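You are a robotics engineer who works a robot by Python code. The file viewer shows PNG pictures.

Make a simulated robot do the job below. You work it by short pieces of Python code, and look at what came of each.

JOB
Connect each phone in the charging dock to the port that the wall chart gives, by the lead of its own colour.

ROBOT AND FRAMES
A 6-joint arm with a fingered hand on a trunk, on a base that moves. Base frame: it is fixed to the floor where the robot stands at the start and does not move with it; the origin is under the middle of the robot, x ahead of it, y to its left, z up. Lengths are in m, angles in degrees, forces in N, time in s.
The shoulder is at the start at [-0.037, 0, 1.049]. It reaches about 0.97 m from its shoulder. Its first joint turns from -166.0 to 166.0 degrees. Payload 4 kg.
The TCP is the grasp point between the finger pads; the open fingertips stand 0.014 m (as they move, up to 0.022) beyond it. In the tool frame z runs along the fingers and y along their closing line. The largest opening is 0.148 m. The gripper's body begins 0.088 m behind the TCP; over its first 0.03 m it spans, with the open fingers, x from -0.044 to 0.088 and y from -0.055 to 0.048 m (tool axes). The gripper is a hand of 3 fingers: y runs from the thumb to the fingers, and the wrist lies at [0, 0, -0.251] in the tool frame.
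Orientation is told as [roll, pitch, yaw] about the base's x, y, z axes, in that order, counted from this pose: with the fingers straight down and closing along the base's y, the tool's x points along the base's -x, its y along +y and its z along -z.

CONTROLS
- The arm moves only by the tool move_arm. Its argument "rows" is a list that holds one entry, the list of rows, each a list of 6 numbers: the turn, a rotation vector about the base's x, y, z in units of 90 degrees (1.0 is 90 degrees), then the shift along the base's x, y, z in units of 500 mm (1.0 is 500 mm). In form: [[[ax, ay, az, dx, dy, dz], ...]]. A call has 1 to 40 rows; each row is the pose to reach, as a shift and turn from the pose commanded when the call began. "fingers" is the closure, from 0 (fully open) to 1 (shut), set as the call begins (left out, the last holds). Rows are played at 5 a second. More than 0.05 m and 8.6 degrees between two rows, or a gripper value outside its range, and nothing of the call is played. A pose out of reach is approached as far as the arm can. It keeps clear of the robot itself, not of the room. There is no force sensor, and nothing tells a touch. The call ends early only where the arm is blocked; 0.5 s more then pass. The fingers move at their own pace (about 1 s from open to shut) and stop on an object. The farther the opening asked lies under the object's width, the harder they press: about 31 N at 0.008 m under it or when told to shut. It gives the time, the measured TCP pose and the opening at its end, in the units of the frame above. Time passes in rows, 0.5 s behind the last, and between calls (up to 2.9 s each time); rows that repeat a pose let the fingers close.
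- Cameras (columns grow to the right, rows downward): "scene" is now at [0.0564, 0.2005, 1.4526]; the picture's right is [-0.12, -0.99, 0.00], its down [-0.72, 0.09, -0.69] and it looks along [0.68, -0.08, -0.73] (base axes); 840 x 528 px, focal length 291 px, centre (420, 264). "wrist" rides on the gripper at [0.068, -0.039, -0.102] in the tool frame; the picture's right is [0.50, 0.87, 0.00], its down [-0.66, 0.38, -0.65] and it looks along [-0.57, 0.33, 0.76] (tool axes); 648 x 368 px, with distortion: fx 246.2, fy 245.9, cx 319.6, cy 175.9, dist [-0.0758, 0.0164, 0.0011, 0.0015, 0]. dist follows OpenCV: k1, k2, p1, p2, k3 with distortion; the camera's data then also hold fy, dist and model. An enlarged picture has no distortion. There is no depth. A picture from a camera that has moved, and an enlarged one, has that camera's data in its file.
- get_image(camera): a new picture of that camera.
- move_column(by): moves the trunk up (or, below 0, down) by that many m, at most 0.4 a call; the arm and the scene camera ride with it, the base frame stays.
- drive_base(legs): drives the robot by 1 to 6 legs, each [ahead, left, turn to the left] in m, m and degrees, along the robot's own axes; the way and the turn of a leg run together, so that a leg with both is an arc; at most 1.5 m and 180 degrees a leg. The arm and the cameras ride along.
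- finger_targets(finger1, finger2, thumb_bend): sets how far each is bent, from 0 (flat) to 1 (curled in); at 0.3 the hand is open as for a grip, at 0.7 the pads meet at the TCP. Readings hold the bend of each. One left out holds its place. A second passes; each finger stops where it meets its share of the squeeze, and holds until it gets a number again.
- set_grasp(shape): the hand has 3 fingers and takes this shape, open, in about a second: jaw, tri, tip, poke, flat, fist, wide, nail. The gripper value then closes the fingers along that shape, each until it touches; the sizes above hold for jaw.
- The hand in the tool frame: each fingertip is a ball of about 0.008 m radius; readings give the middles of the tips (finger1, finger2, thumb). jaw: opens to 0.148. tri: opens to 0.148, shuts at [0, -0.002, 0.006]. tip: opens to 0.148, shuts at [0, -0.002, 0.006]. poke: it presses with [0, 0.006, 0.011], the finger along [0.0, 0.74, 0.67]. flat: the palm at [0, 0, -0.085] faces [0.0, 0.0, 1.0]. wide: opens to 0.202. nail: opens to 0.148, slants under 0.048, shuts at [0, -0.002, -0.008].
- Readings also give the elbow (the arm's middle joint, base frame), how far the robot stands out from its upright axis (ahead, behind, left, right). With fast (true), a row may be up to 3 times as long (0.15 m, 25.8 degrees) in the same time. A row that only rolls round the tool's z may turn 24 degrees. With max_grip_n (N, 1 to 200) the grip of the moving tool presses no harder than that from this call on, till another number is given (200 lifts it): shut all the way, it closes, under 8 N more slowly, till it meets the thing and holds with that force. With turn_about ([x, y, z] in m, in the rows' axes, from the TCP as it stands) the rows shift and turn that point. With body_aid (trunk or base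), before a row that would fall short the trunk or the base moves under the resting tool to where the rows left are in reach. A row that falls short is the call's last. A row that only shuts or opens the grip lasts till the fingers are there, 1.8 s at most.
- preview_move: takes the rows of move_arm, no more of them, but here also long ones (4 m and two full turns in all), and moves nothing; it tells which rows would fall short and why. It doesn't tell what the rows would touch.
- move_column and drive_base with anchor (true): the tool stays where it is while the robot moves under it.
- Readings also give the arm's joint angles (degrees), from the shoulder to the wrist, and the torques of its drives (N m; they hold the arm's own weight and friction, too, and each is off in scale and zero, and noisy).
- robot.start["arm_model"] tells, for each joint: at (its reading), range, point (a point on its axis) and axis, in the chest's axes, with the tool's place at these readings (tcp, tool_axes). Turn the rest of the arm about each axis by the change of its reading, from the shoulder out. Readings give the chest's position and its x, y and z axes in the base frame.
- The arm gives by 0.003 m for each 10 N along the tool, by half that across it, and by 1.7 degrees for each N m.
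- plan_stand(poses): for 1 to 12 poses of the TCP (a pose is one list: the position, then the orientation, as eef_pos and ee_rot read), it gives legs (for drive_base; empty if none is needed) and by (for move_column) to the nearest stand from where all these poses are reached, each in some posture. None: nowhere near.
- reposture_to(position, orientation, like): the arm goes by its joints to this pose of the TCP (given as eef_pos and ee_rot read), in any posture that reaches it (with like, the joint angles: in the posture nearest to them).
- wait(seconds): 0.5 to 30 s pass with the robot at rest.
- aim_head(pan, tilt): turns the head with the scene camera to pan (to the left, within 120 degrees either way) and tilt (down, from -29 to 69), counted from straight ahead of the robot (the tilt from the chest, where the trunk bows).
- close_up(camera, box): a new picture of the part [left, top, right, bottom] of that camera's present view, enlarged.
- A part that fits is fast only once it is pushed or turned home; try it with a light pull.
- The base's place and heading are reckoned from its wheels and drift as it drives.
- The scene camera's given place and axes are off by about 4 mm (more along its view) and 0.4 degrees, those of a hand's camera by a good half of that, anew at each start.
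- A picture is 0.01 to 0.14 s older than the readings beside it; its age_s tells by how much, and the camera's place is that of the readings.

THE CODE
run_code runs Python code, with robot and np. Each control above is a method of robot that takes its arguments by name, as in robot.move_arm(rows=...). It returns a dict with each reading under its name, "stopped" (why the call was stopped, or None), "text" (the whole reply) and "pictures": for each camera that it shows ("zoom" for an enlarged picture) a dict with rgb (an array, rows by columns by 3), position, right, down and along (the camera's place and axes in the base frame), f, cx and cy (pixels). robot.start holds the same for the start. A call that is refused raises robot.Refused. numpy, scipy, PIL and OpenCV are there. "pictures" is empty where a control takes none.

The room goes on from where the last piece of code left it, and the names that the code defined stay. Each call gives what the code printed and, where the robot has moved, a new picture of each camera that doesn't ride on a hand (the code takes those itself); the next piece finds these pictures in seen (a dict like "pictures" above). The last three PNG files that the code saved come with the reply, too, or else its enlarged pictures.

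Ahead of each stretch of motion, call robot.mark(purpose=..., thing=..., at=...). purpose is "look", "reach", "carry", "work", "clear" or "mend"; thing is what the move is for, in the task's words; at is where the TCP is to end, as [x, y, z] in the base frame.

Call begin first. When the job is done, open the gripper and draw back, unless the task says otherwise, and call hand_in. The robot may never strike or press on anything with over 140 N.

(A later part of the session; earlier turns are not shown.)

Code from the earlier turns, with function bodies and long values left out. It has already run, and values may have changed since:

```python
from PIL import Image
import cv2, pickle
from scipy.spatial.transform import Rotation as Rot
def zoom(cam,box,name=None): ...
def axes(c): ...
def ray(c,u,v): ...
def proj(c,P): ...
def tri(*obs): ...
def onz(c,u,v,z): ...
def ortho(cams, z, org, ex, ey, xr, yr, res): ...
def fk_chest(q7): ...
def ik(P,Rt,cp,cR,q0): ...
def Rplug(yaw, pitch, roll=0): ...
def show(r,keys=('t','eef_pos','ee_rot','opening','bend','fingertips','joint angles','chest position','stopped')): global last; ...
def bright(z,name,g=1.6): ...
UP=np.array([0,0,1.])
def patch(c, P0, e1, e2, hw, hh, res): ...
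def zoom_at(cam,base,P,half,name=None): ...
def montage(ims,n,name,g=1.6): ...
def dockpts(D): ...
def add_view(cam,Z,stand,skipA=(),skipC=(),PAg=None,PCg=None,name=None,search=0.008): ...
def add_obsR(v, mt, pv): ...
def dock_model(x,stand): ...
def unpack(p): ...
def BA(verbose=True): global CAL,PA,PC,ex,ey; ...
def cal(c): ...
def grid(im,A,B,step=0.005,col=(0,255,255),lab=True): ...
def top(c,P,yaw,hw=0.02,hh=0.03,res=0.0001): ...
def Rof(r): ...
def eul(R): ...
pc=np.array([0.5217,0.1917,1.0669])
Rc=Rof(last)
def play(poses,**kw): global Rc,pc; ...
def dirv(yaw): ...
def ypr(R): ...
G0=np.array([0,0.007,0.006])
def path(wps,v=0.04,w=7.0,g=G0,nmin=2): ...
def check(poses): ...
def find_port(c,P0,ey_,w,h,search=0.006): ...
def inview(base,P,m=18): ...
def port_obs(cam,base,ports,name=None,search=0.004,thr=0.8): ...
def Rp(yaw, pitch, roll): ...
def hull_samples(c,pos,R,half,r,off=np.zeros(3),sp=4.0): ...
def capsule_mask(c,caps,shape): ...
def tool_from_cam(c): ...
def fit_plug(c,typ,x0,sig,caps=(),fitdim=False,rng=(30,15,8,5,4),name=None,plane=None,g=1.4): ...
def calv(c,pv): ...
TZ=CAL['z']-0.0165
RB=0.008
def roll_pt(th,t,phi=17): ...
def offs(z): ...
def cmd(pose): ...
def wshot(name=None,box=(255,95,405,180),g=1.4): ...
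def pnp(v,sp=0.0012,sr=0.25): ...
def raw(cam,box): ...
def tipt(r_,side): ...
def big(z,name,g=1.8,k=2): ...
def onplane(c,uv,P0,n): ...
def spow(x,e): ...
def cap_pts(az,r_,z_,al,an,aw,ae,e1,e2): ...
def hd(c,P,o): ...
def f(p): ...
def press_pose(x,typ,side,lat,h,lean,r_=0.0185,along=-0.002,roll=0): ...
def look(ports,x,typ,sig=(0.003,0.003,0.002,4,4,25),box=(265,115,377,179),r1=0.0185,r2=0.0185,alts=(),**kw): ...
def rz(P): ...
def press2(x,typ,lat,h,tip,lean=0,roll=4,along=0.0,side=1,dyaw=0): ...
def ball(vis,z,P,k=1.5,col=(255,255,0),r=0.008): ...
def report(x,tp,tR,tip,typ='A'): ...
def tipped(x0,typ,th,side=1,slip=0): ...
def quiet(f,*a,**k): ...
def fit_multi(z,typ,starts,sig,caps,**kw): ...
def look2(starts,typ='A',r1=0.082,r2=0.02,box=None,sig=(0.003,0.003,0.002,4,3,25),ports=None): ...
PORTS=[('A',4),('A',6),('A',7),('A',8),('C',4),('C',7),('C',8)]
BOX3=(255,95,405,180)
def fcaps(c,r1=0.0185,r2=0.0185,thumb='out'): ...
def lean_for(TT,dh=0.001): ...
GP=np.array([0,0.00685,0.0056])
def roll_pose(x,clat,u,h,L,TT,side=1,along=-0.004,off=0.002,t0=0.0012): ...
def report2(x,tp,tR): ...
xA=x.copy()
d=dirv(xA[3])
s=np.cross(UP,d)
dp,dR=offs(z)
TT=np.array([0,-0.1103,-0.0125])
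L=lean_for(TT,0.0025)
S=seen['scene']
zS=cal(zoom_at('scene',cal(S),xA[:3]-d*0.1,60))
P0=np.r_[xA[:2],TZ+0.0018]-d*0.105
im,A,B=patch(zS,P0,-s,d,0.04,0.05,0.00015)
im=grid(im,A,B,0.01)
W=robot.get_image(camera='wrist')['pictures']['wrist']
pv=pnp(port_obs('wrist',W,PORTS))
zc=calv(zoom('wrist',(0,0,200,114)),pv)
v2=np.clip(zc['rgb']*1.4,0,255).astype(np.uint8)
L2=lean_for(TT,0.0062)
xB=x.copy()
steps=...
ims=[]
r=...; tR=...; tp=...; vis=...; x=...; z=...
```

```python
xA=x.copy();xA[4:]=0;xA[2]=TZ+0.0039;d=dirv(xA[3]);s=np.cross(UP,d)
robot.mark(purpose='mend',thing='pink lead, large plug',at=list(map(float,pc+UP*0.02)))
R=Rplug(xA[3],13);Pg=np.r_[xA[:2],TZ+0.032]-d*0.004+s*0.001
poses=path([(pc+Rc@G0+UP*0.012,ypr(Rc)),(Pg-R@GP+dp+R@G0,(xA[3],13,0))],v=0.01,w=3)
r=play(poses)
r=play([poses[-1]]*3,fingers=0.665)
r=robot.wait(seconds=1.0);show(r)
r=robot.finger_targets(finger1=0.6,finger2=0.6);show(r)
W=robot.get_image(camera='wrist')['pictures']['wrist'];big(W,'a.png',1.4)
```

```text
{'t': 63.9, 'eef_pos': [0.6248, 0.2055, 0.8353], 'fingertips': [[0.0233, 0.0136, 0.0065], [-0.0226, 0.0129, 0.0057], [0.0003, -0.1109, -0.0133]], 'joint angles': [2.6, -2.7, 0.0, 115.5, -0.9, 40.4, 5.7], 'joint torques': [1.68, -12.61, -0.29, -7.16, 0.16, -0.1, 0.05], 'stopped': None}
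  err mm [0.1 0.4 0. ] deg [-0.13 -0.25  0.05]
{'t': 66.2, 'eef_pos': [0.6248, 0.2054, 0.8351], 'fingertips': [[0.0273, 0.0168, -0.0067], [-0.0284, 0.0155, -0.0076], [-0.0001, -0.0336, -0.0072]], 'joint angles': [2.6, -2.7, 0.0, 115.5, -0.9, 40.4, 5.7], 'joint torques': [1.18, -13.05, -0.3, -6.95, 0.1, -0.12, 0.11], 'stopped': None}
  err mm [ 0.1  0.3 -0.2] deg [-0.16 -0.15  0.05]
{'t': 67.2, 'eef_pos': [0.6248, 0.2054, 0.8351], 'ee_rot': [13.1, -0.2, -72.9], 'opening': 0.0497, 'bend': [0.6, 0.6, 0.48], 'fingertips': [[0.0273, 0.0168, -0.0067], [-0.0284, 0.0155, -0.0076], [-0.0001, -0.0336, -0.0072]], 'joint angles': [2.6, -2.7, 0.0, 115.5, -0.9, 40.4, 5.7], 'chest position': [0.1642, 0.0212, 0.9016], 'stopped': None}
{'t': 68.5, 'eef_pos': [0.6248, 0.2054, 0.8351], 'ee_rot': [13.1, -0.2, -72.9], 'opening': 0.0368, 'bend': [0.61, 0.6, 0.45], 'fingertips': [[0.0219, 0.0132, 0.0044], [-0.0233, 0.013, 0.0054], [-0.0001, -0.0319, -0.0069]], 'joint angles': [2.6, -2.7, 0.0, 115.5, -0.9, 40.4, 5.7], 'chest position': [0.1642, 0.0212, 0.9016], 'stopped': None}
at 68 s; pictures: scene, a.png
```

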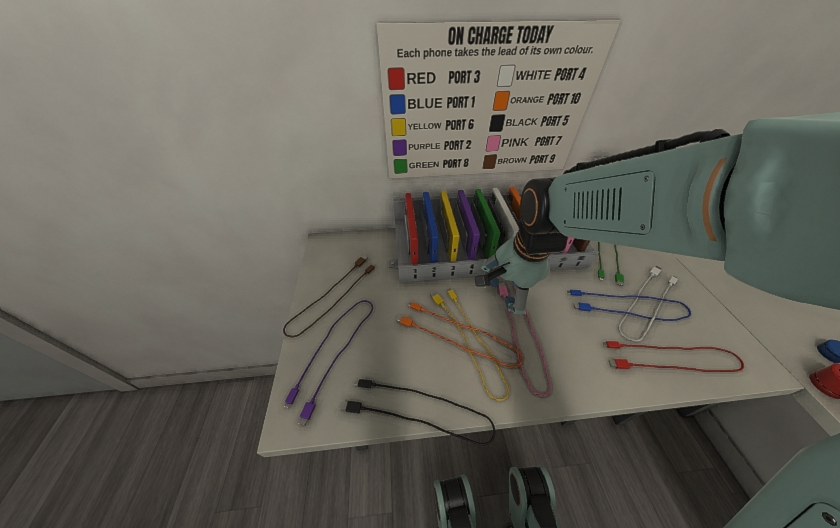

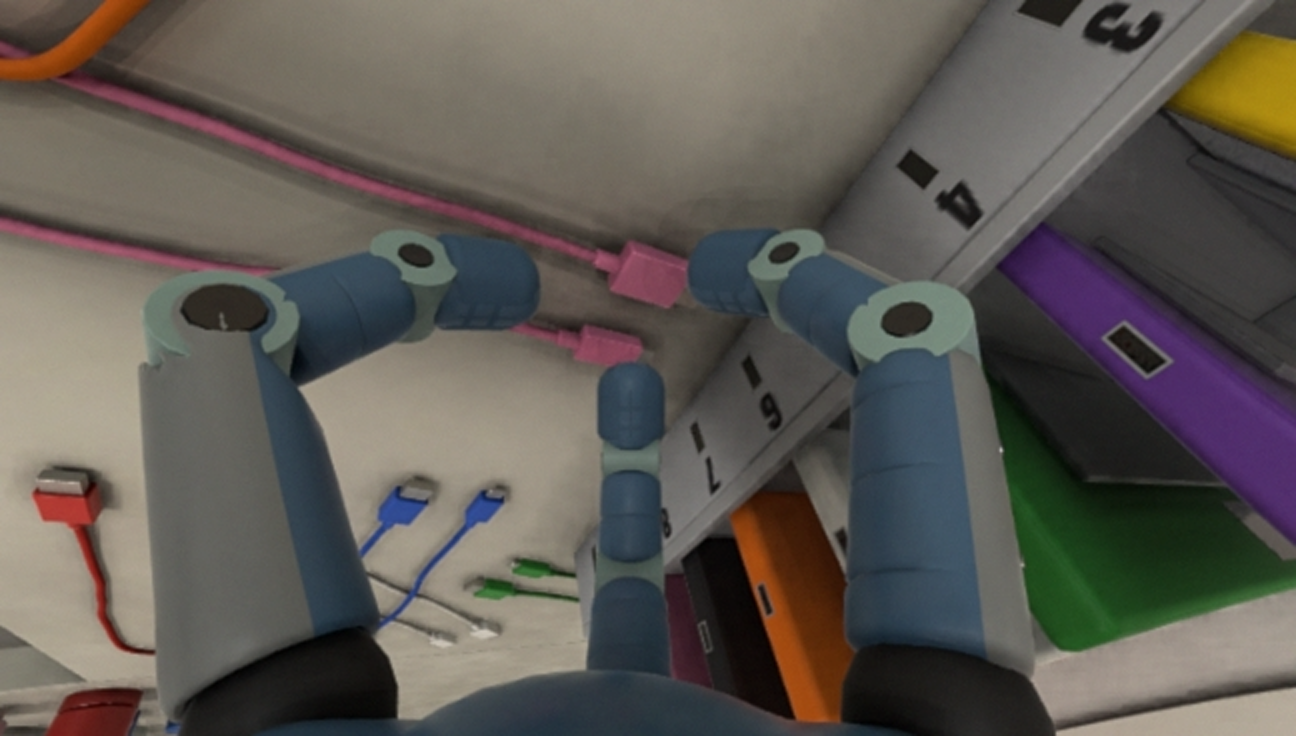

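```python
def fcaps(c,r1=0.0185,r2=0.0185):
    tp,tR=tool_from_cam(c);caps=[]
    for s,r_ in((1,r1),(-1,r2)):
        u=np.array([s*0.866,0.5,0]);k=np.array([0,0,1.]);I=lambda a:np.interp(r_,[0.008,0.0188,0.043,0.082],a)
        t=u*(r_+0.0015)+k*0.0055;d=u*I([0.025,0.0348,0.0557,0.0765])+k*I([-0.010,-0.0112,-0.0129,-0.0168]);p=u*I([0.042,0.048,0.061,0.0646])+k*I([-0.039,-0.0413,-0.0465,-0.049]);m=u*0.033+k*(-0.095)
        caps+=[(t,d,0.0112),(d,p,0.012),(p,m,0.014)]
    caps+=[(TT+[0,-0.001,0.001],TT+[0,-0.02,-0.011],0.0112)]
    return [(tp+tR@a,tp+tR@b,r) for a,b,r in caps]
TT=np.array([0,-0.0325,-0.0076])
BOX3=(255,100,405,185)
x,vis,z,tp,tR=look2([xA],r1=0.027,r2=0.027,box=BOX3);xA=x.copy();xA[4:]=0;d=dirv(xA[3]);s=np.cross(UP,d);dp,dR=offs(z)
L=18.5
robot.mark(purpose='mend',thing='pink lead: roll the cord to turn the large plug on edge',at=list(map(float,pc-UP*0.02)))
steps=[[(0,0.027,15),(0,0.02,17.5),(0,0.016,L),(0,0.0135,L)],[(0,0.0115,L)]]
ims=[]
for st in steps:
    r=play([cmd(roll_pose(xA,0.0,u,h,LL,TT,off=0.0008,t0=0.0008)) for u,h,LL in st])
    x,vis,z,tp,tR=look2([xA],r1=0.027,r2=0.027,box=BOX3);report2(x,tp,tR)
    ims.append(np.clip(zoom('wrist',(170,90,410,226))['rgb']*1.5,0,255).astype(np.uint8))
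montage(ims,2,'a.png',1)
```

```text
fit A [0.6378 0.2098 0.8032] [19.1 -0.1 -0.4] dims  n 100 inl 100 med px 0.07 sd [0.22 0.12 0.3 ] [0.3 0.5 1. ]
{'t': 69.5, 'eef_pos': [0.6254, 0.206, 0.8163], 'fingertips': [[0.0228, 0.014, 0.0057], [-0.0234, 0.0129, 0.006], [-0.0001, -0.033, -0.0078]], 'joint angles': [3.4, -3.3, 0.0, 121.3, 1.3, 29.9, -0.6], 'joint torques': [0.94, -12.67, -0.46, -6.77, 0.14, -0.23, 0.11], 'stopped': None}
  err mm [-1.9  1.2 -0.3] deg [ 0.03 -0.24  0.09]
fit A [0.6375 0.2099 0.803 ] [19.  -0.2 -0.2] dims  n 109 inl 109 med px 0.07 sd [0.21 0.08 0.2 ] [0.3 0.3 0.5]
  thumb lat,h [-0.9 13.7] pinch along,lat,h [-4.1  0.6 13.8] plug along,lat,up [-0.2  0.1  3.8] ypr [19.  -0.2 -0.2]
{'t': 70.0, 'eef_pos': [0.627, 0.2042, 0.8163], 'fingertips': [[0.0228, 0.014, 0.0057], [-0.0234, 0.0129, 0.006], [-0.0001, -0.033, -0.0078]], 'joint angles': [3.4, -3.1, 0.0, 121.4, 1.4, 29.6, -0.6], 'joint torques': [0.94, -12.43, -0.39, -6.54, 0.1, -0.24, 0.14], 'stopped': None}
  err mm [-0.3 -0.6  1.7] deg [-0.01 -0.15 -0.01]
fit A [0.6376 0.2098 0.803 ] [19.1 -0.  -0.3] dims  n 112 inl 112 med px 0.06 sd [0.2  0.08 0.19] [0.3 0.3 0.5]
  thumb lat,h [-0.9 11.8] pinch along,lat,h [-4.3  0.6 11.8] plug along,lat,up [-0.2  0.   3.8] ypr [19.1 -0.  -0.3]
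at 70 s; pictures: scene, a.png
```

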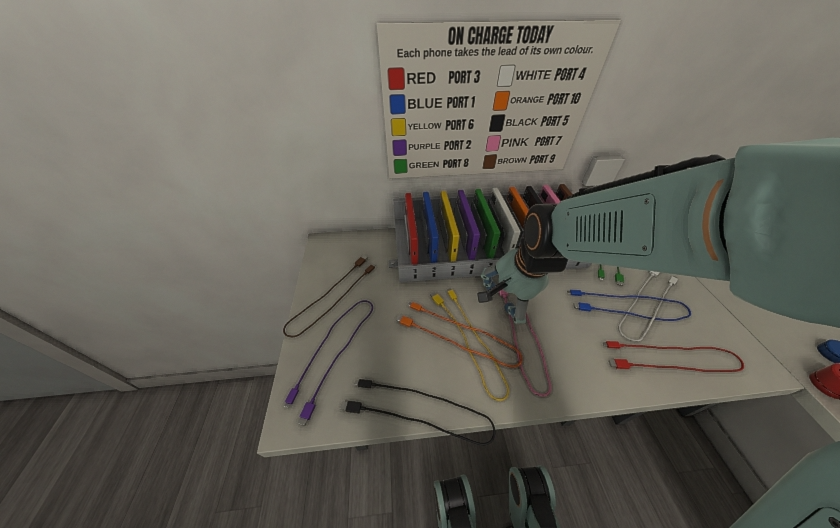

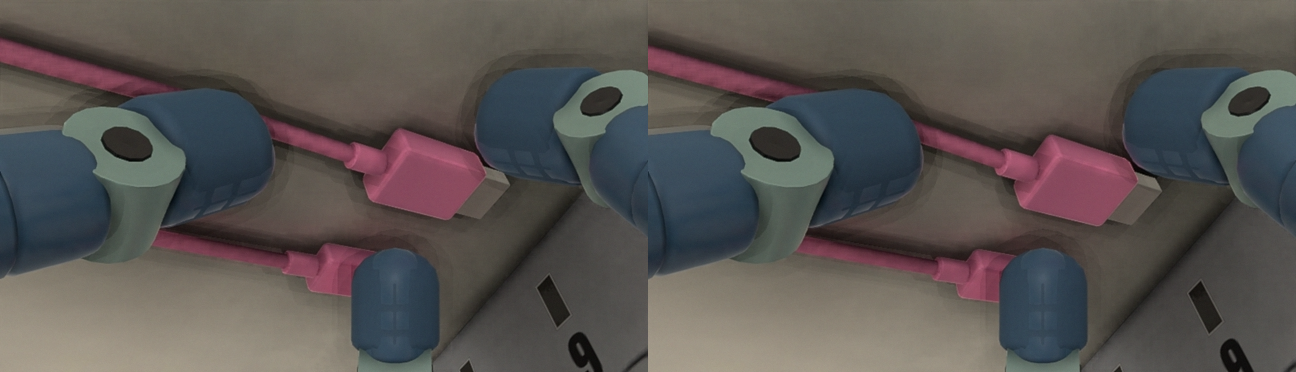

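```python
dp,dR=offs(z);L=21
steps=[[(0,0.0105,20),(0,0.0096,L),(0.0015,0.0096,L),(0.003,0.0096,L)],[(0.0045,0.0096,L),(0.006,0.0096,L)]]
ims=[]
for st,thg in zip(steps,(30,60)):
    r=play([cmd(roll_pose(xA,0.0,u,h,LL,TT,off=0.0008,t0=0.0008)) for u,h,LL in st])
    x,vis,z,tp,tR=look2([tipped(xA,'A',t) for t in (0,thg,thg+25)],r1=0.027,r2=0.027,box=BOX3);report2(x,tp,tR)
    ims.append(np.clip(zoom('wrist',(170,90,410,226))['rgb']*1.5,0,255).astype(np.uint8))
montage(ims,2,'a.png',1)
```

```text
{'t': 71.3, 'eef_pos': [0.6255, 0.2081, 0.8162], 'fingertips': [[0.0228, 0.014, 0.0057], [-0.0234, 0.0129, 0.006], [0.0001, -0.0319, -0.0077]], 'joint angles': [2.7, -3.9, 0.0, 123.1, 0.3, 26.5, 0.9], 'joint torques': [0.45, -11.73, -0.42, -6.08, 0.13, -0.26, 0.18], 'stopped': None}
  err mm [-1.   0.3  2.4] deg [-0.19  0.14 -0.21]
fit A [0.6384 0.211  0.803 ] [15.1  0.7 -0.1] dims  n 116 inl 116 med px 0.08 sd [0.21 0.08 0.18] [0.3 0.3 0.5]
  thumb lat,h [ 2.7 10.4] pinch along,lat,h [-4.3  4.3 11.9] plug along,lat,up [1.  0.9 3.8] ypr [15.1  0.7 -0.1]
{'t': 72.0, 'eef_pos': [0.6238, 0.2101, 0.8151], 'fingertips': [[0.0228, 0.014, 0.0057], [-0.0234, 0.0129, 0.006], [0.0001, -0.0319, -0.0077]], 'joint angles': [2.3, -3.9, 0.0, 123.2, -0.3, 26.5, 1.7], 'joint torques': [0.18, -10.52, -0.39, -6.1, 0.24, -0.13, 0.19], 'stopped': None}
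  err mm [-1.7 -0.6  1.3] deg [-0.19  0.14 -0.31]
fit A [0.6381 0.2118 0.8029] [13.1  0.6  0.2] dims  n 115 inl 115 med px 0.08 sd [0.21 0.08 0.18] [0.3 0.3 0.5]
  thumb lat,h [4.8 9.9] pinch along,lat,h [-4.5  6.3 11.4] plug along,lat,up [0.9 1.7 3.7] ypr [13.1  0.6  0.2]
at 72 s; pictures: scene, a.png
```

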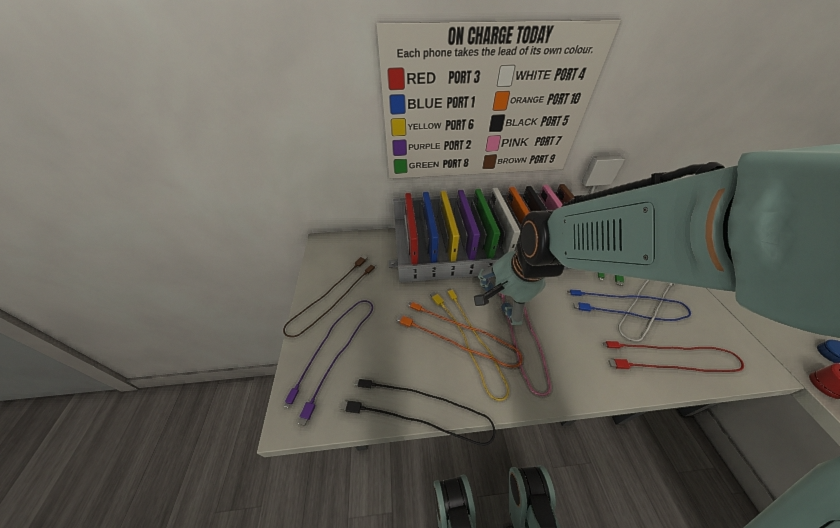

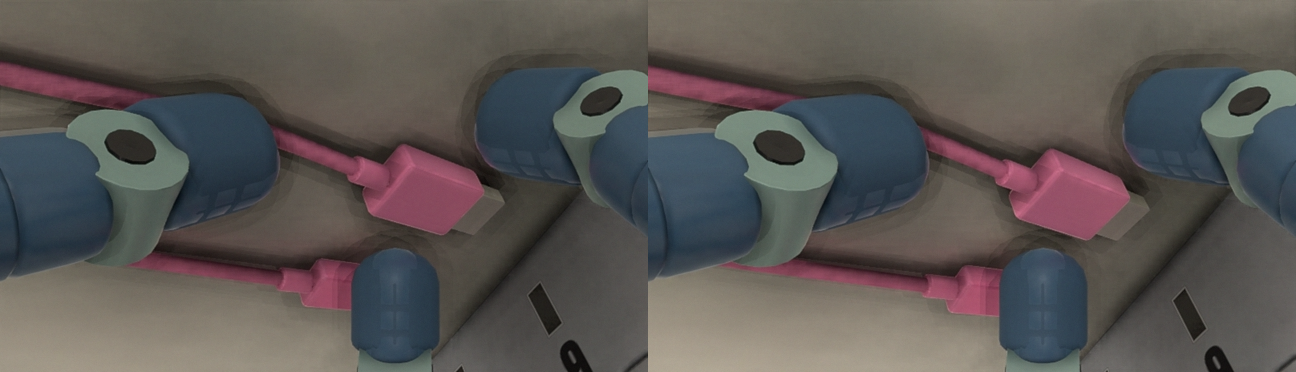

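```python
xA=x.copy();xA[4:]=0;xA[2]=TZ+0.0039;d=dirv(xA[3]);s=np.cross(UP,d);dp,dR=offs(z)
# where the cord is now: under the thumb
T=tp+tR@TT-xA[:3];print('thumb lat',T@s)
robot.mark(purpose='mend',thing='pink lead: roll the cord to turn the large plug on edge',at=list(map(float,pc+UP*0.02)))
R=Rplug(xA[3],0);Pg=np.r_[xA[:2],TZ+0.028]-d*0.004+s*0.001
poses=path([(pc+Rc@G0+UP*0.01,ypr(Rc)),(Pg-R@GP+dp+R@G0,(xA[3],0,0))],v=0.01,w=6)
r=play(poses)
r=robot.finger_targets(thumb_bend=0.53);show(r)
W=robot.get_image(camera='wrist')['pictures']['wrist'];big(W,'a.png',1.4)
S=seen['scene'];bright(zoom_at('scene',cal(S),xA[:3]-d*0.03,50),'c.png',1.5)
```

```text
thumb lat -0.0018823154943084504
{'t': 73.7, 'eef_pos': [0.6276, 0.2089, 0.8343], 'fingertips': [[0.0228, 0.014, 0.0057], [-0.0234, 0.0129, 0.006], [0.0001, -0.0331, -0.0068]], 'joint angles': [3.2, 5.3, 0.0, 103.1, 1.1, 57.8, 8.1], 'joint torques': [1.08, -16.16, -0.46, -6.71, 0.06, -0.05, 0.07], 'stopped': None}
  err mm [-1.6 -0.8  1.2] deg [ 0.31 -0.03 -0.08]
{'t': 74.6, 'eef_pos': [0.6275, 0.2089, 0.8342], 'ee_rot': [0.2, 0.3, -77.0], 'opening': 0.0423, 'bend': [0.6, 0.6, 0.53], 'fingertips': [[0.0228, 0.014, 0.0057], [-0.0234, 0.0129, 0.006], [-0.0007, -0.0388, 0.0057]], 'joint angles': [3.1, 5.3, 0.0, 103.2, 1.1, 57.7, 8.1], 'chest position': [0.1642, 0.0212, 0.9016], 'stopped': None}
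at 75 s; pictures: scene, a.png, c.png
```

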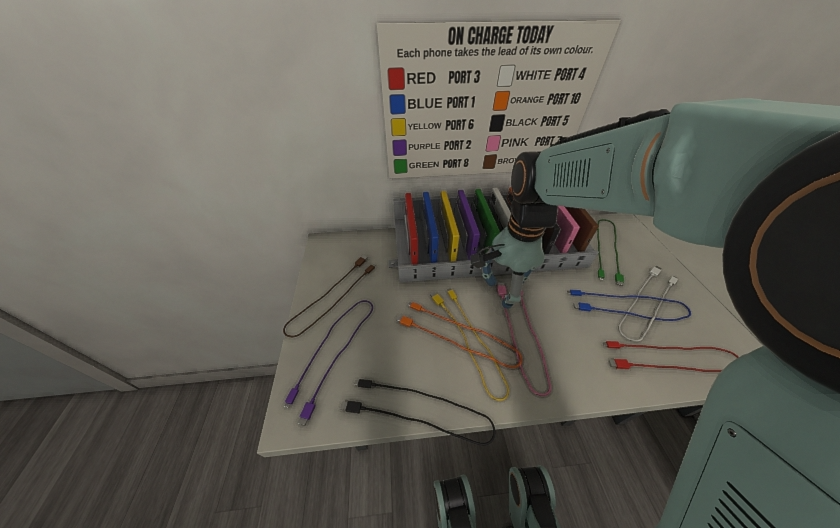

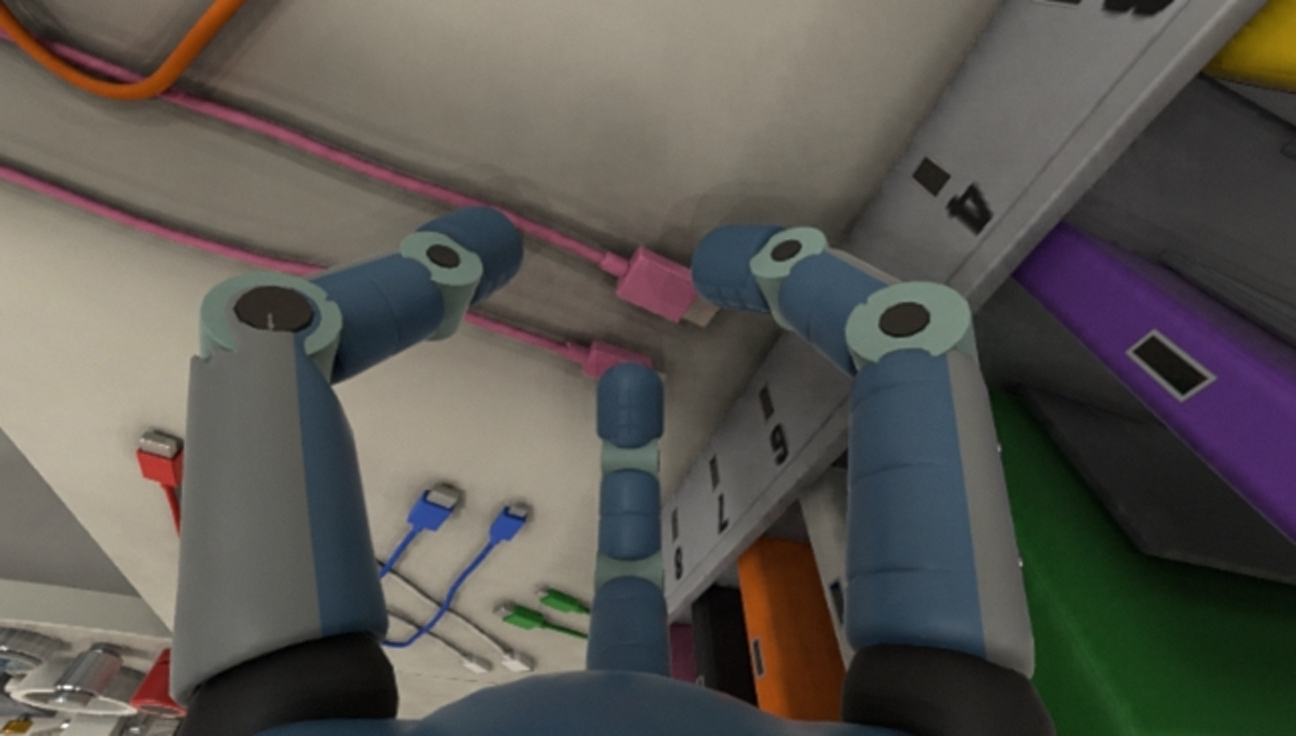

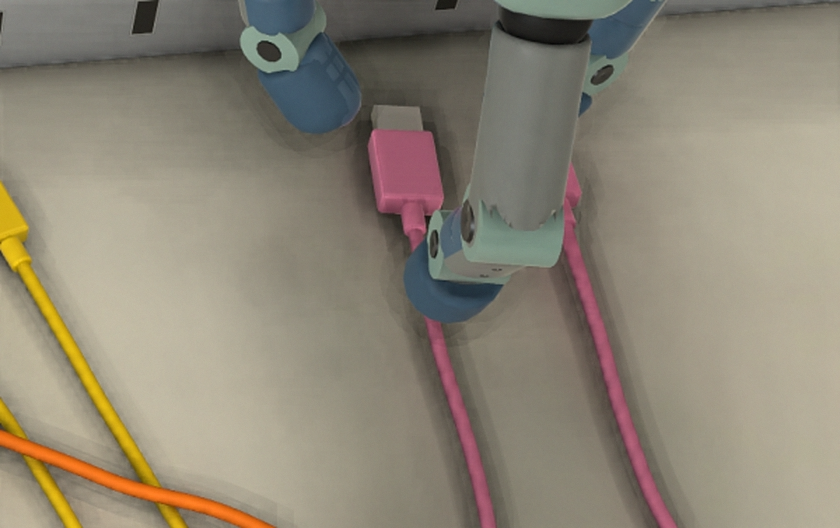

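```python
TT=np.array([0,-0.0385,0.0054])
x,vis,z,tp,tR=look2([xA],r1=0.027,r2=0.027,box=(200,60,400,174));xA=x.copy();xA[4:]=0;d=dirv(xA[3]);s=np.cross(UP,d);dp,dR=offs(z)
def cord_line(c,x,dists,hw=0.014):
    d=dirv(x[3]);s=np.cross(UP,d)
    lab=lambda im:cv2.cvtColor(im.astype(np.float32)/255,cv2.COLOR_RGB2Lab)
    ref=np.median(lab(patch(c,np.r_[x[:2],TZ+0.007]-d*0.005,-s,d,0.003,0.003,0.0003)[0]).reshape(-1,3),0);out=[]
    for q in dists:
        im,A,B=patch(c,np.r_[x[:2],TZ+0.002]-d*q,s,d,hw,0.001,0.0001);L_=lab(im).mean(0)
        m=np.linalg.norm((L_-ref)*[0.35,1,1],axis=1)<0.45*np.linalg.norm((np.median(L_,0)-ref)*[0.35,1,1])
        out.append((q,A[0][m].mean() if m.any() else np.nan,m.sum()*0.0001))
    return np.array(out)
cl=cord_line(z,xA,np.arange(0.024,0.085,0.006));print(np.round(cl*1e3,1).tolist())
ok=(cl[:,2]>0.003)&(cl[:,2]<0.0052);clat=np.polyval(np.polyfit(cl[ok,0],cl[ok,1],2),0.0495);print(clat)
L=0.5
steps=[[(0,0.021),(0,0.016),(0,0.0138),(0,0.012)],[(0.0015,0.012),(0.003,0.012)],[(0.0045,0.012),(0.006,0.012)]]
ims=[]
for st,thg in zip(steps,(5,30,60)):
    r=play([cmd(roll_pose(xA,clat,u,h,L,TT,off=0.0008,t0=0.0012)) for u,h in st])
    x,vis,z,tp,tR=look2([tipped(xA,'A',t) for t in (0,thg,thg+25)],r1=0.027,r2=0.027,box=BOX3);report2(x,tp,tR)
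    ims.append(np.clip(zoom('wrist',(170,70,410,206))['rgb']*1.5,0,255).astype(np.uint8))
montage(ims,2,'a.png',1)
```

```text
fit A [0.6381 0.2125 0.8029] [14.4 -0.5 -1.9] dims  n 71 inl 71 med px 0.1 sd [0.22 0.21 0.49] [0.6 1.1 2.2]
[[24.0, -1.0, 3.9], [30.0, -1.0, 3.9], [36.0, -1.1, 3.9], [42.0, -1.3, 3.8], [48.0, -0.9, 2.4], [54.0, -0.5, 0.8], [60.0, -2.1, 2.8], [66.0, -3.4, 3.8], [72.0, -4.2, 3.8], [78.0, -4.9, 3.9], [84.0, nan, 0.0]]
-0.0017511986238194365
{'t': 75.9, 'eef_pos': [0.6273, 0.208, 0.8172], 'fingertips': [[0.0228, 0.014, 0.0057], [-0.0234, 0.0129, 0.006], [-0.0007, -0.0388, 0.0057]], 'joint angles': [3.0, 6.3, 0.0, 104.6, 0.7, 55.2, 2.3], 'joint torques': [0.73, -15.68, -0.33, -6.76, 0.03, -0.01, 0.15], 'stopped': None}
  err mm [-1.4 -0.8  0. ] deg [-0.02  0.1   0.07]
fit A [0.6378 0.2126 0.8032] [14.7 -0.5 -0.7] dims  n 127 inl 127 med px 0.11 sd [0.12 0.09 0.19] [0.3 0.5 0.8]
  thumb lat,h [-3. 12.] pinch along,lat,h [-4.   0.8 11.8] plug along,lat,up [-0.2  0.2  4. ] ypr [14.7 -0.5 -0.7]
{'t': 76.6, 'eef_pos': [0.6259, 0.2127, 0.8183], 'fingertips': [[0.0228, 0.014, 0.0057], [-0.0234, 0.0129, 0.006], [-0.0007, -0.0388, 0.0057]], 'joint angles': [2.5, 6.4, 0.0, 104.6, 0.5, 55.2, 2.8], 'joint torques': [0.81, -15.97, -0.4, -6.85, 0.17, 0.01, 0.15], 'stopped': None}
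  err mm [-2.   1.   1.1] deg [-0.11  0.07  0.07]
fit A [0.6374 0.2134 0.803 ] [12.3 -0.2 -0.9] dims  n 126 inl 126 med px 0.07 sd [0.12 0.09 0.2 ] [0.3 0.5 0.8]
  thumb lat,h [ 0.4 11.8] pinch along,lat,h [-4.3  4.2 11.7] plug along,lat,up [-0.4  1.   3.8] ypr [12.3 -0.2 -0.9]
{'t': 77.2, 'eef_pos': [0.6249, 0.2148, 0.8175], 'fingertips': [[0.0228, 0.014, 0.0057], [-0.0234, 0.0129, 0.006], [-0.0007, -0.0388, 0.0057]], 'joint angles': [2.2, 6.4, 0.0, 104.5, 0.4, 55.2, 3.3], 'joint torques': [0.79, -15.62, -0.58, -6.99, 0.11, 0.05, 0.14], 'stopped': None}
  err mm [-2.3  0.2  0.3] deg [-0.11  0.07  0.07]
fit A [0.6369 0.2144 0.803 ] [10.3 -0.2 -0.7] dims  n 125 inl 125 med px 0.09 sd [0.12 0.09 0.19] [0.3 0.5 0.7]
  thumb lat,h [ 2.9 11.8] pinch along,lat,h [-4.5  6.7 11.8] plug along,lat,up [-0.7  2.2  3.8] ypr [10.3 -0.2 -0.7]
at 77 s; pictures: scene, a.png
```

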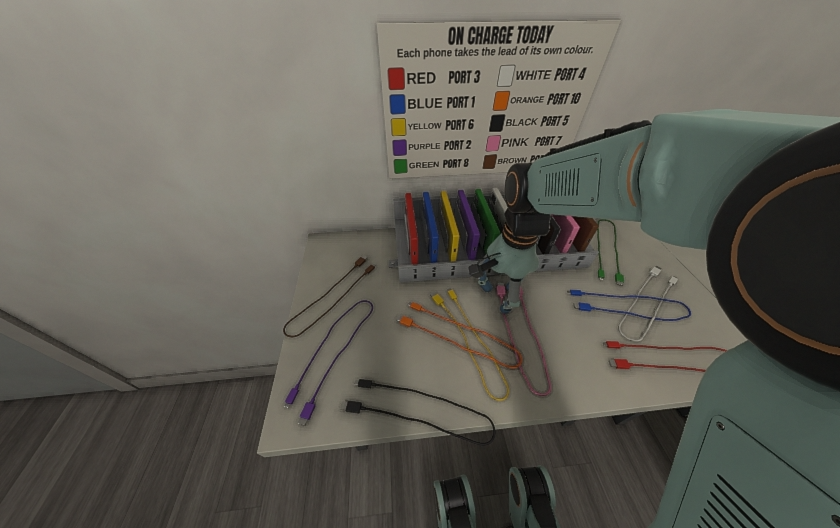

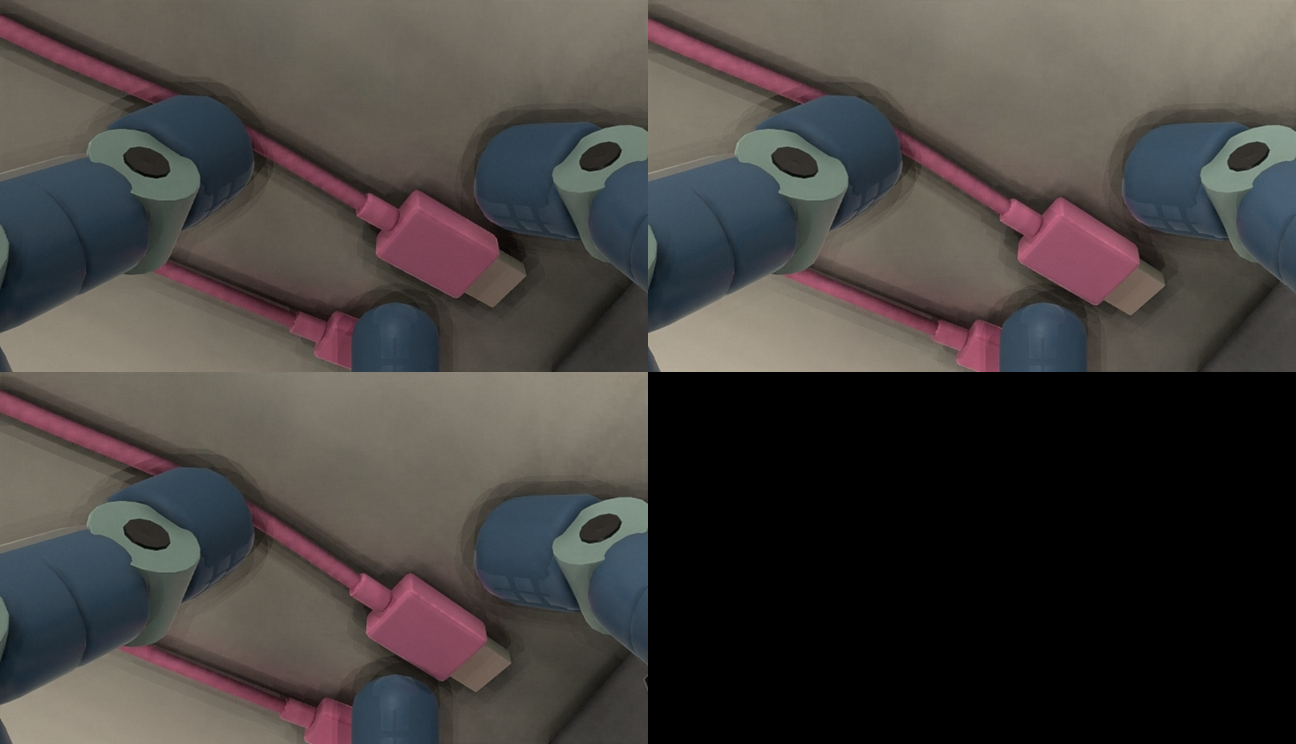

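```python
xA=x.copy();xA[4:]=0;xA[2]=TZ+0.0039;d=dirv(xA[3]);s=np.cross(UP,d);dp,dR=offs(z)
TP1=tipt(0.0185,1)
def press3(x,typ,lat,h,roll,lean=12,dyaw=10,along=-0.003,tip=None,side=1):
    return press2(x,typ,lat,h,TP1 if tip is None else tip,lean=lean,roll=-roll,along=along,side=side,dyaw=dyaw*side)
pt,R=cmd(press3(xA,'A',0.0035,0.032,8))
robot.mark(purpose='mend',thing='pink lead, large plug: tip it on edge',at=list(map(float,pt)))
poses=path([(pc+Rc@G0+UP*0.012,ypr(Rc)),(pt+R@G0,ypr(R))],v=0.01,w=4);r=play(poses)
r=robot.finger_targets(finger1=0.648,thumb_bend=1.0);show(r)
r=robot.finger_targets(finger2=0.648);show(r)
def fcaps(c,r1=0.0185,r2=0.0185):
    tp,tR=tool_from_cam(c);caps=[]
    for s,r_ in((1,r1),(-1,r2)):
        u=np.array([s*0.866,0.5,0]);k=np.array([0,0,1.]);I=lambda a:np.interp(r_,[0.008,0.0188,0.043,0.082],a)
        t=u*(r_+0.0015)+k*0.0055;d=u*I([0.025,0.0348,0.0557,0.0765])+k*I([-0.010,-0.0112,-0.0129,-0.0168]);p=u*I([0.042,0.048,0.061,0.0646])+k*I([-0.039,-0.0413,-0.0465,-0.049]);m=u*0.033+k*(-0.095)
        caps+=[(t,d,0.0112),(d,p,0.012),(p,m,0.014)]
    caps+=[(np.array([0,0.028,-0.038]),np.array([0,0.0056,-0.035]),0.0112),(np.array([0,0.0056,-0.035]),np.array([0,-0.027,-0.041]),0.012),(np.array([0,-0.027,-0.041]),np.array([0,-0.035,-0.095]),0.014)]
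    return [(tp+tR@a,tp+tR@b,r) for a,b,r in caps]
PORTS=[('A',3),('A',4),('A',6),('C',4),('C',6),('C',7),('C',8)]
BOX3=(260,110,390,190)
x,vis,z,tp,tR=look2([xA],r1=0.0185,r2=0.0185,box=BOX3,sig=(0.003,0.003,0.0003,4,1,1));ball(vis,z,tp+tR@TP1);ball(vis,z,tp+tR@tipt(0.0185,-1));Image.fromarray(vis).save('b.png')
W=robot.get_image(camera='wrist')['pictures']['wrist'];big(W,'a.png',1.4)
```

```text
{'t': 79.2, 'eef_pos': [0.6281, 0.2049, 0.8334], 'fingertips': [[0.0228, 0.014, 0.0057], [-0.0234, 0.0129, 0.006], [-0.0007, -0.0388, 0.0057]], 'joint angles': [8.6, -1.2, 0.0, 114.3, 15.4, 42.6, -13.4], 'joint torques': [0.73, -13.71, -0.41, -6.9, 0.17, -0.09, 0.19], 'stopped': None}
  err mm [-1.6 -0.3  0.5] deg [-0.09 -0.28  0.09]
{'t': 80.5, 'eef_pos': [0.6282, 0.2049, 0.8334], 'ee_rot': [12.3, 7.7, -69.6], 'opening': 0.0333, 'bend': [0.64, 0.6, 1.0], 'fingertips': [[0.0163, 0.0092, 0.0059], [-0.0234, 0.0129, 0.006], [0.0007, 0.0286, -0.0349]], 'joint angles': [8.6, -1.2, 0.0, 114.2, 15.4, 42.6, -13.3], 'chest position': [0.1642, 0.0212, 0.9016], 'stopped': None}
{'t': 81.7, 'eef_pos': [0.6282, 0.2049, 0.8334], 'ee_rot': [12.3, 7.7, -69.6], 'opening': 0.037, 'bend': [0.64, 0.64, 1.0], 'fingertips': [[0.0163, 0.0092, 0.0059], [-0.0178, 0.0093, 0.0058], [0.0004, 0.028, -0.0387]], 'joint angles': [8.6, -1.2, 0.0, 114.2, 15.4, 42.6, -13.3], 'chest position': [0.1642, 0.0212, 0.9016], 'stopped': None}
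fit A [0.637 0.214 0.803] [13.6  0.3  0.1] dims  n 84 inl 84 med px 0.07 sd [0.12 0.05 0.2 ] [0.3 0.7 0.7]
at 82 s; pictures: scene, b.png, a.png
```

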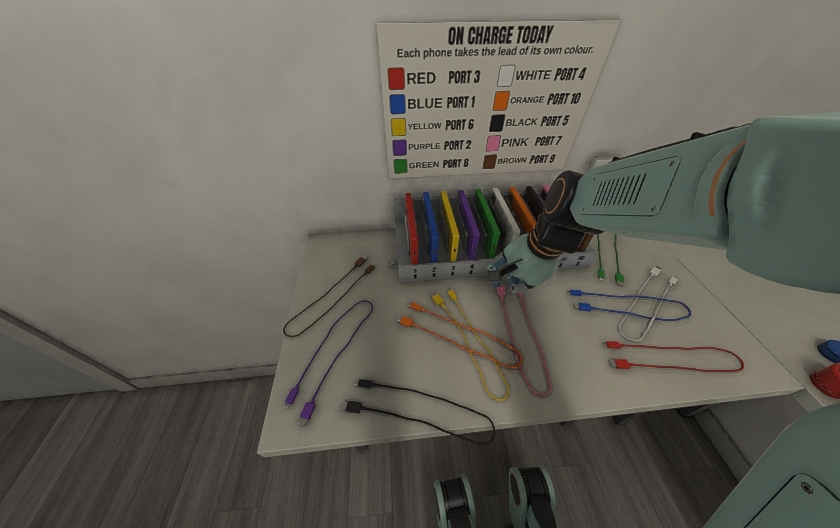

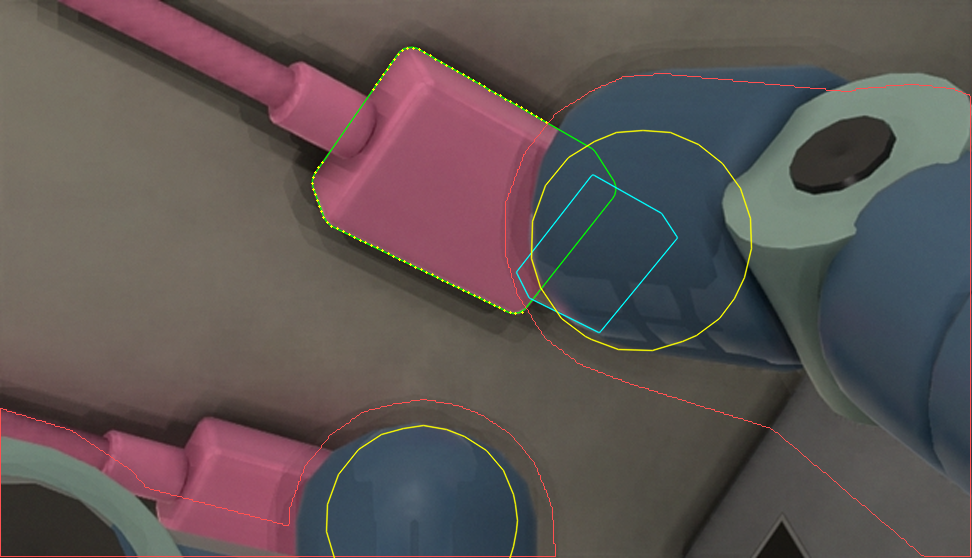

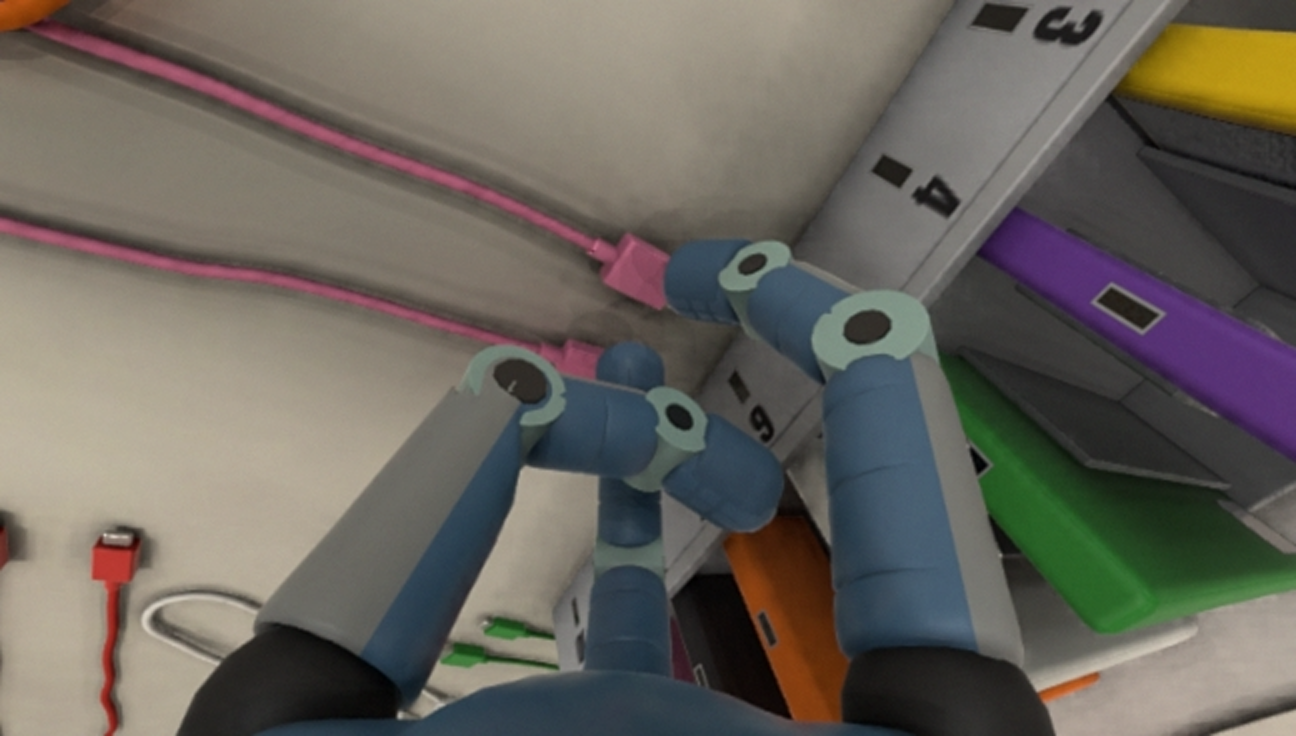

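```python
print(x, pc, ypr(Rc))
print(last['text'])
c=robot.get_image(camera='wrist')['pictures']['wrist']
from PIL import Image
Image.fromarray(c['rgb']).resize((1296,736),Image.LANCZOS).save('w.png')
c2=robot.get_image(camera='scene')['pictures']['scene']
Image.fromarray(c2['rgb']).resize((1680,1056),Image.LANCZOS).save('s.png')
```

```text
[ 0.637   0.214   0.803  13.56    0.2568  0.1488] [0.6297 0.2052 0.8329] [20.2816 12.0698  7.8766]
t: 81.7
eef_pos: [0.6282, 0.2049, 0.8334]
ee_rot: [12.3, 7.7, -69.6]
opening: 0.037
shape: fingers
bend: [0.64, 0.64, 1.0]
fingertips: [[0.0163, 0.0092, 0.0059], [-0.0178, 0.0093, 0.0058], [0.0004, 0.028, -0.0387]]
joint angles: [8.6, -1.2, 0.0, 114.2, 15.4, 42.6, -13.3]
joint torques: [1.13, -13.55, -0.65, -6.97, 0.32, -0.13, 0.12]
elbow: [0.2982, 0.0779, 1.2522]
trunk travel left (down, up): [-0.05, 0.267]
robot x, y, heading: [0.21, 0.0431, 24.7]
stands out: [0.482, 0.314, 0.344, 0.26]
chest position: [0.1642, 0.0212, 0.9016]
chest axes: [[0.8828, 0.4062, -0.2361], [-0.418, 0.9084, 0.0], [0.2145, 0.0987, 0.9717]]
head pan, tilt: [-6.8, 46.6]
at 82 s; pictures: w.png, s.png
```

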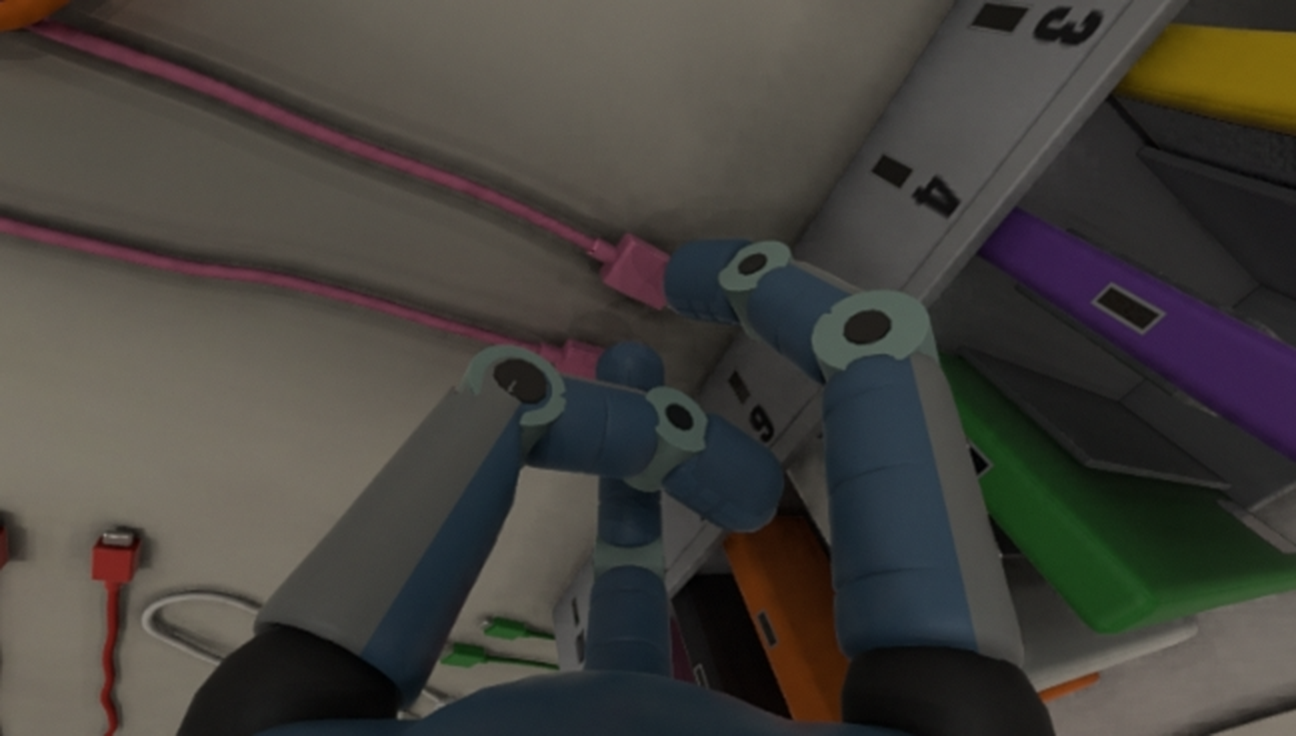

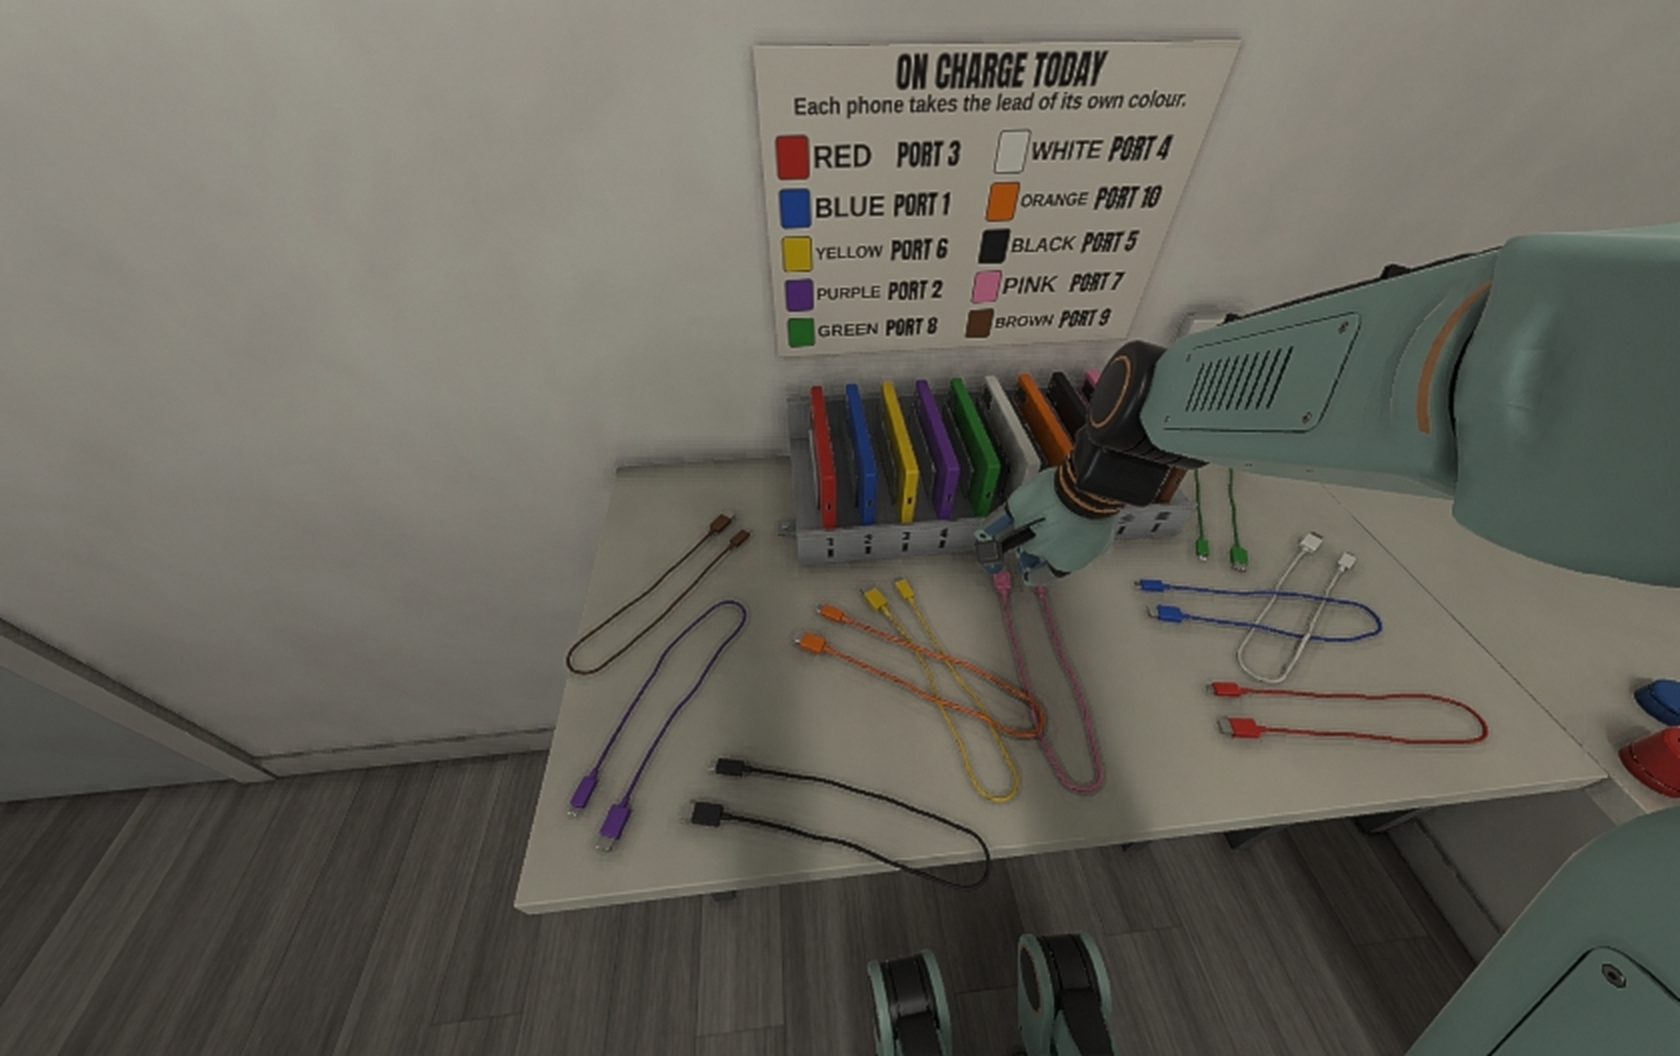

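```python
xA=x.copy(); xA[4:]=0; d=dirv(xA[3]); s=np.cross(UP,d); dp,dR=offs(z)
print(np.round(dp*1e3,2),np.degrees(Rot.from_matrix(dR).as_rotvec()),TP1,RB)
for th in (0,10,20,30,40,50,60,70,80,90): print(th,np.round(roll_pt(th,0.0076,26)*1e3,1))
tp,tR=tool_from_cam(z);report(x,tp,tR,TP1)
```

```text
[ 1.56 -1.46  0.03] [ 0.103   0.1951 -0.1175] [0.016  0.0092 0.0054] 0.008
0 [ 3.5 14.8]
10 [ 4.8 14.7]
20 [ 6.1 14.3]
30 [ 7.3 13.8]
40 [ 8.5 13.2]
50 [ 9.8 12.6]
60 [11.1 11.9]
70 [12.6 11.1]
80 [14.1 10.1]
90 [15.6  8.9]
  tip along,lat,h [-2.2  4.4 32.5] plug along,lat,up [0.  0.  3.8] roll 0.1
at 82 s; pictures: none, as the robot has not moved
```

```python
pts=[(3.5,26,8),(3.5,19,8),(3.5,15.5,8),(3.5,14.0,8),(3.7,13.8,8),(4.6,13.7,7.5),(5.7,13.4,7),(6.9,13.0,6.5)]
poses=[cmd(press3(xA,'A',a*1e-3,b*1e-3,r)) for a,b,r in pts]
robot.mark(purpose='work',thing='pink lead, big plug: tip it onto its edge',at=list(map(float,poses[-1][0])))
r=play(poses)
x,vis,z,tp,tR=look2([tipped(xA,'A',t) for t in (0,15,30,45)],r1=.0185,r2=.0185,box=BOX3)
report(x,tp,tR,TP1)
```

```text
{'t': 83.8, 'eef_pos': [0.6288, 0.2069, 0.8171], 'fingertips': [[0.0163, 0.0092, 0.0059], [-0.0169, 0.0098, 0.0074], [-0.0001, 0.0284, -0.0376]], 'joint angles': [8.1, 0.6, 0.0, 115.0, 15.1, 40.5, -16.3], 'joint torques': [-0.03, -11.24, -0.4, -4.54, 0.48, 0.35, 0.2], 'stopped': None}
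  err mm [-0.6 -0.3  3.3] deg [ 0.12 -0.21  0.05]
fit A [0.637  0.2139 0.8029] [13.9  0.7  0.7] dims  n 86 inl 86 med px 0.12 sd [0.21 0.08 0.28] [0.3 0.6 0.9]
  tip along,lat,h [-3.   5.8 14.7] plug along,lat,up [-0.1 -0.1  3.7] roll 0.7
at 84 s; pictures: scene, 580_zoom.png, 581_zoom.png, 582_zoom.png
```

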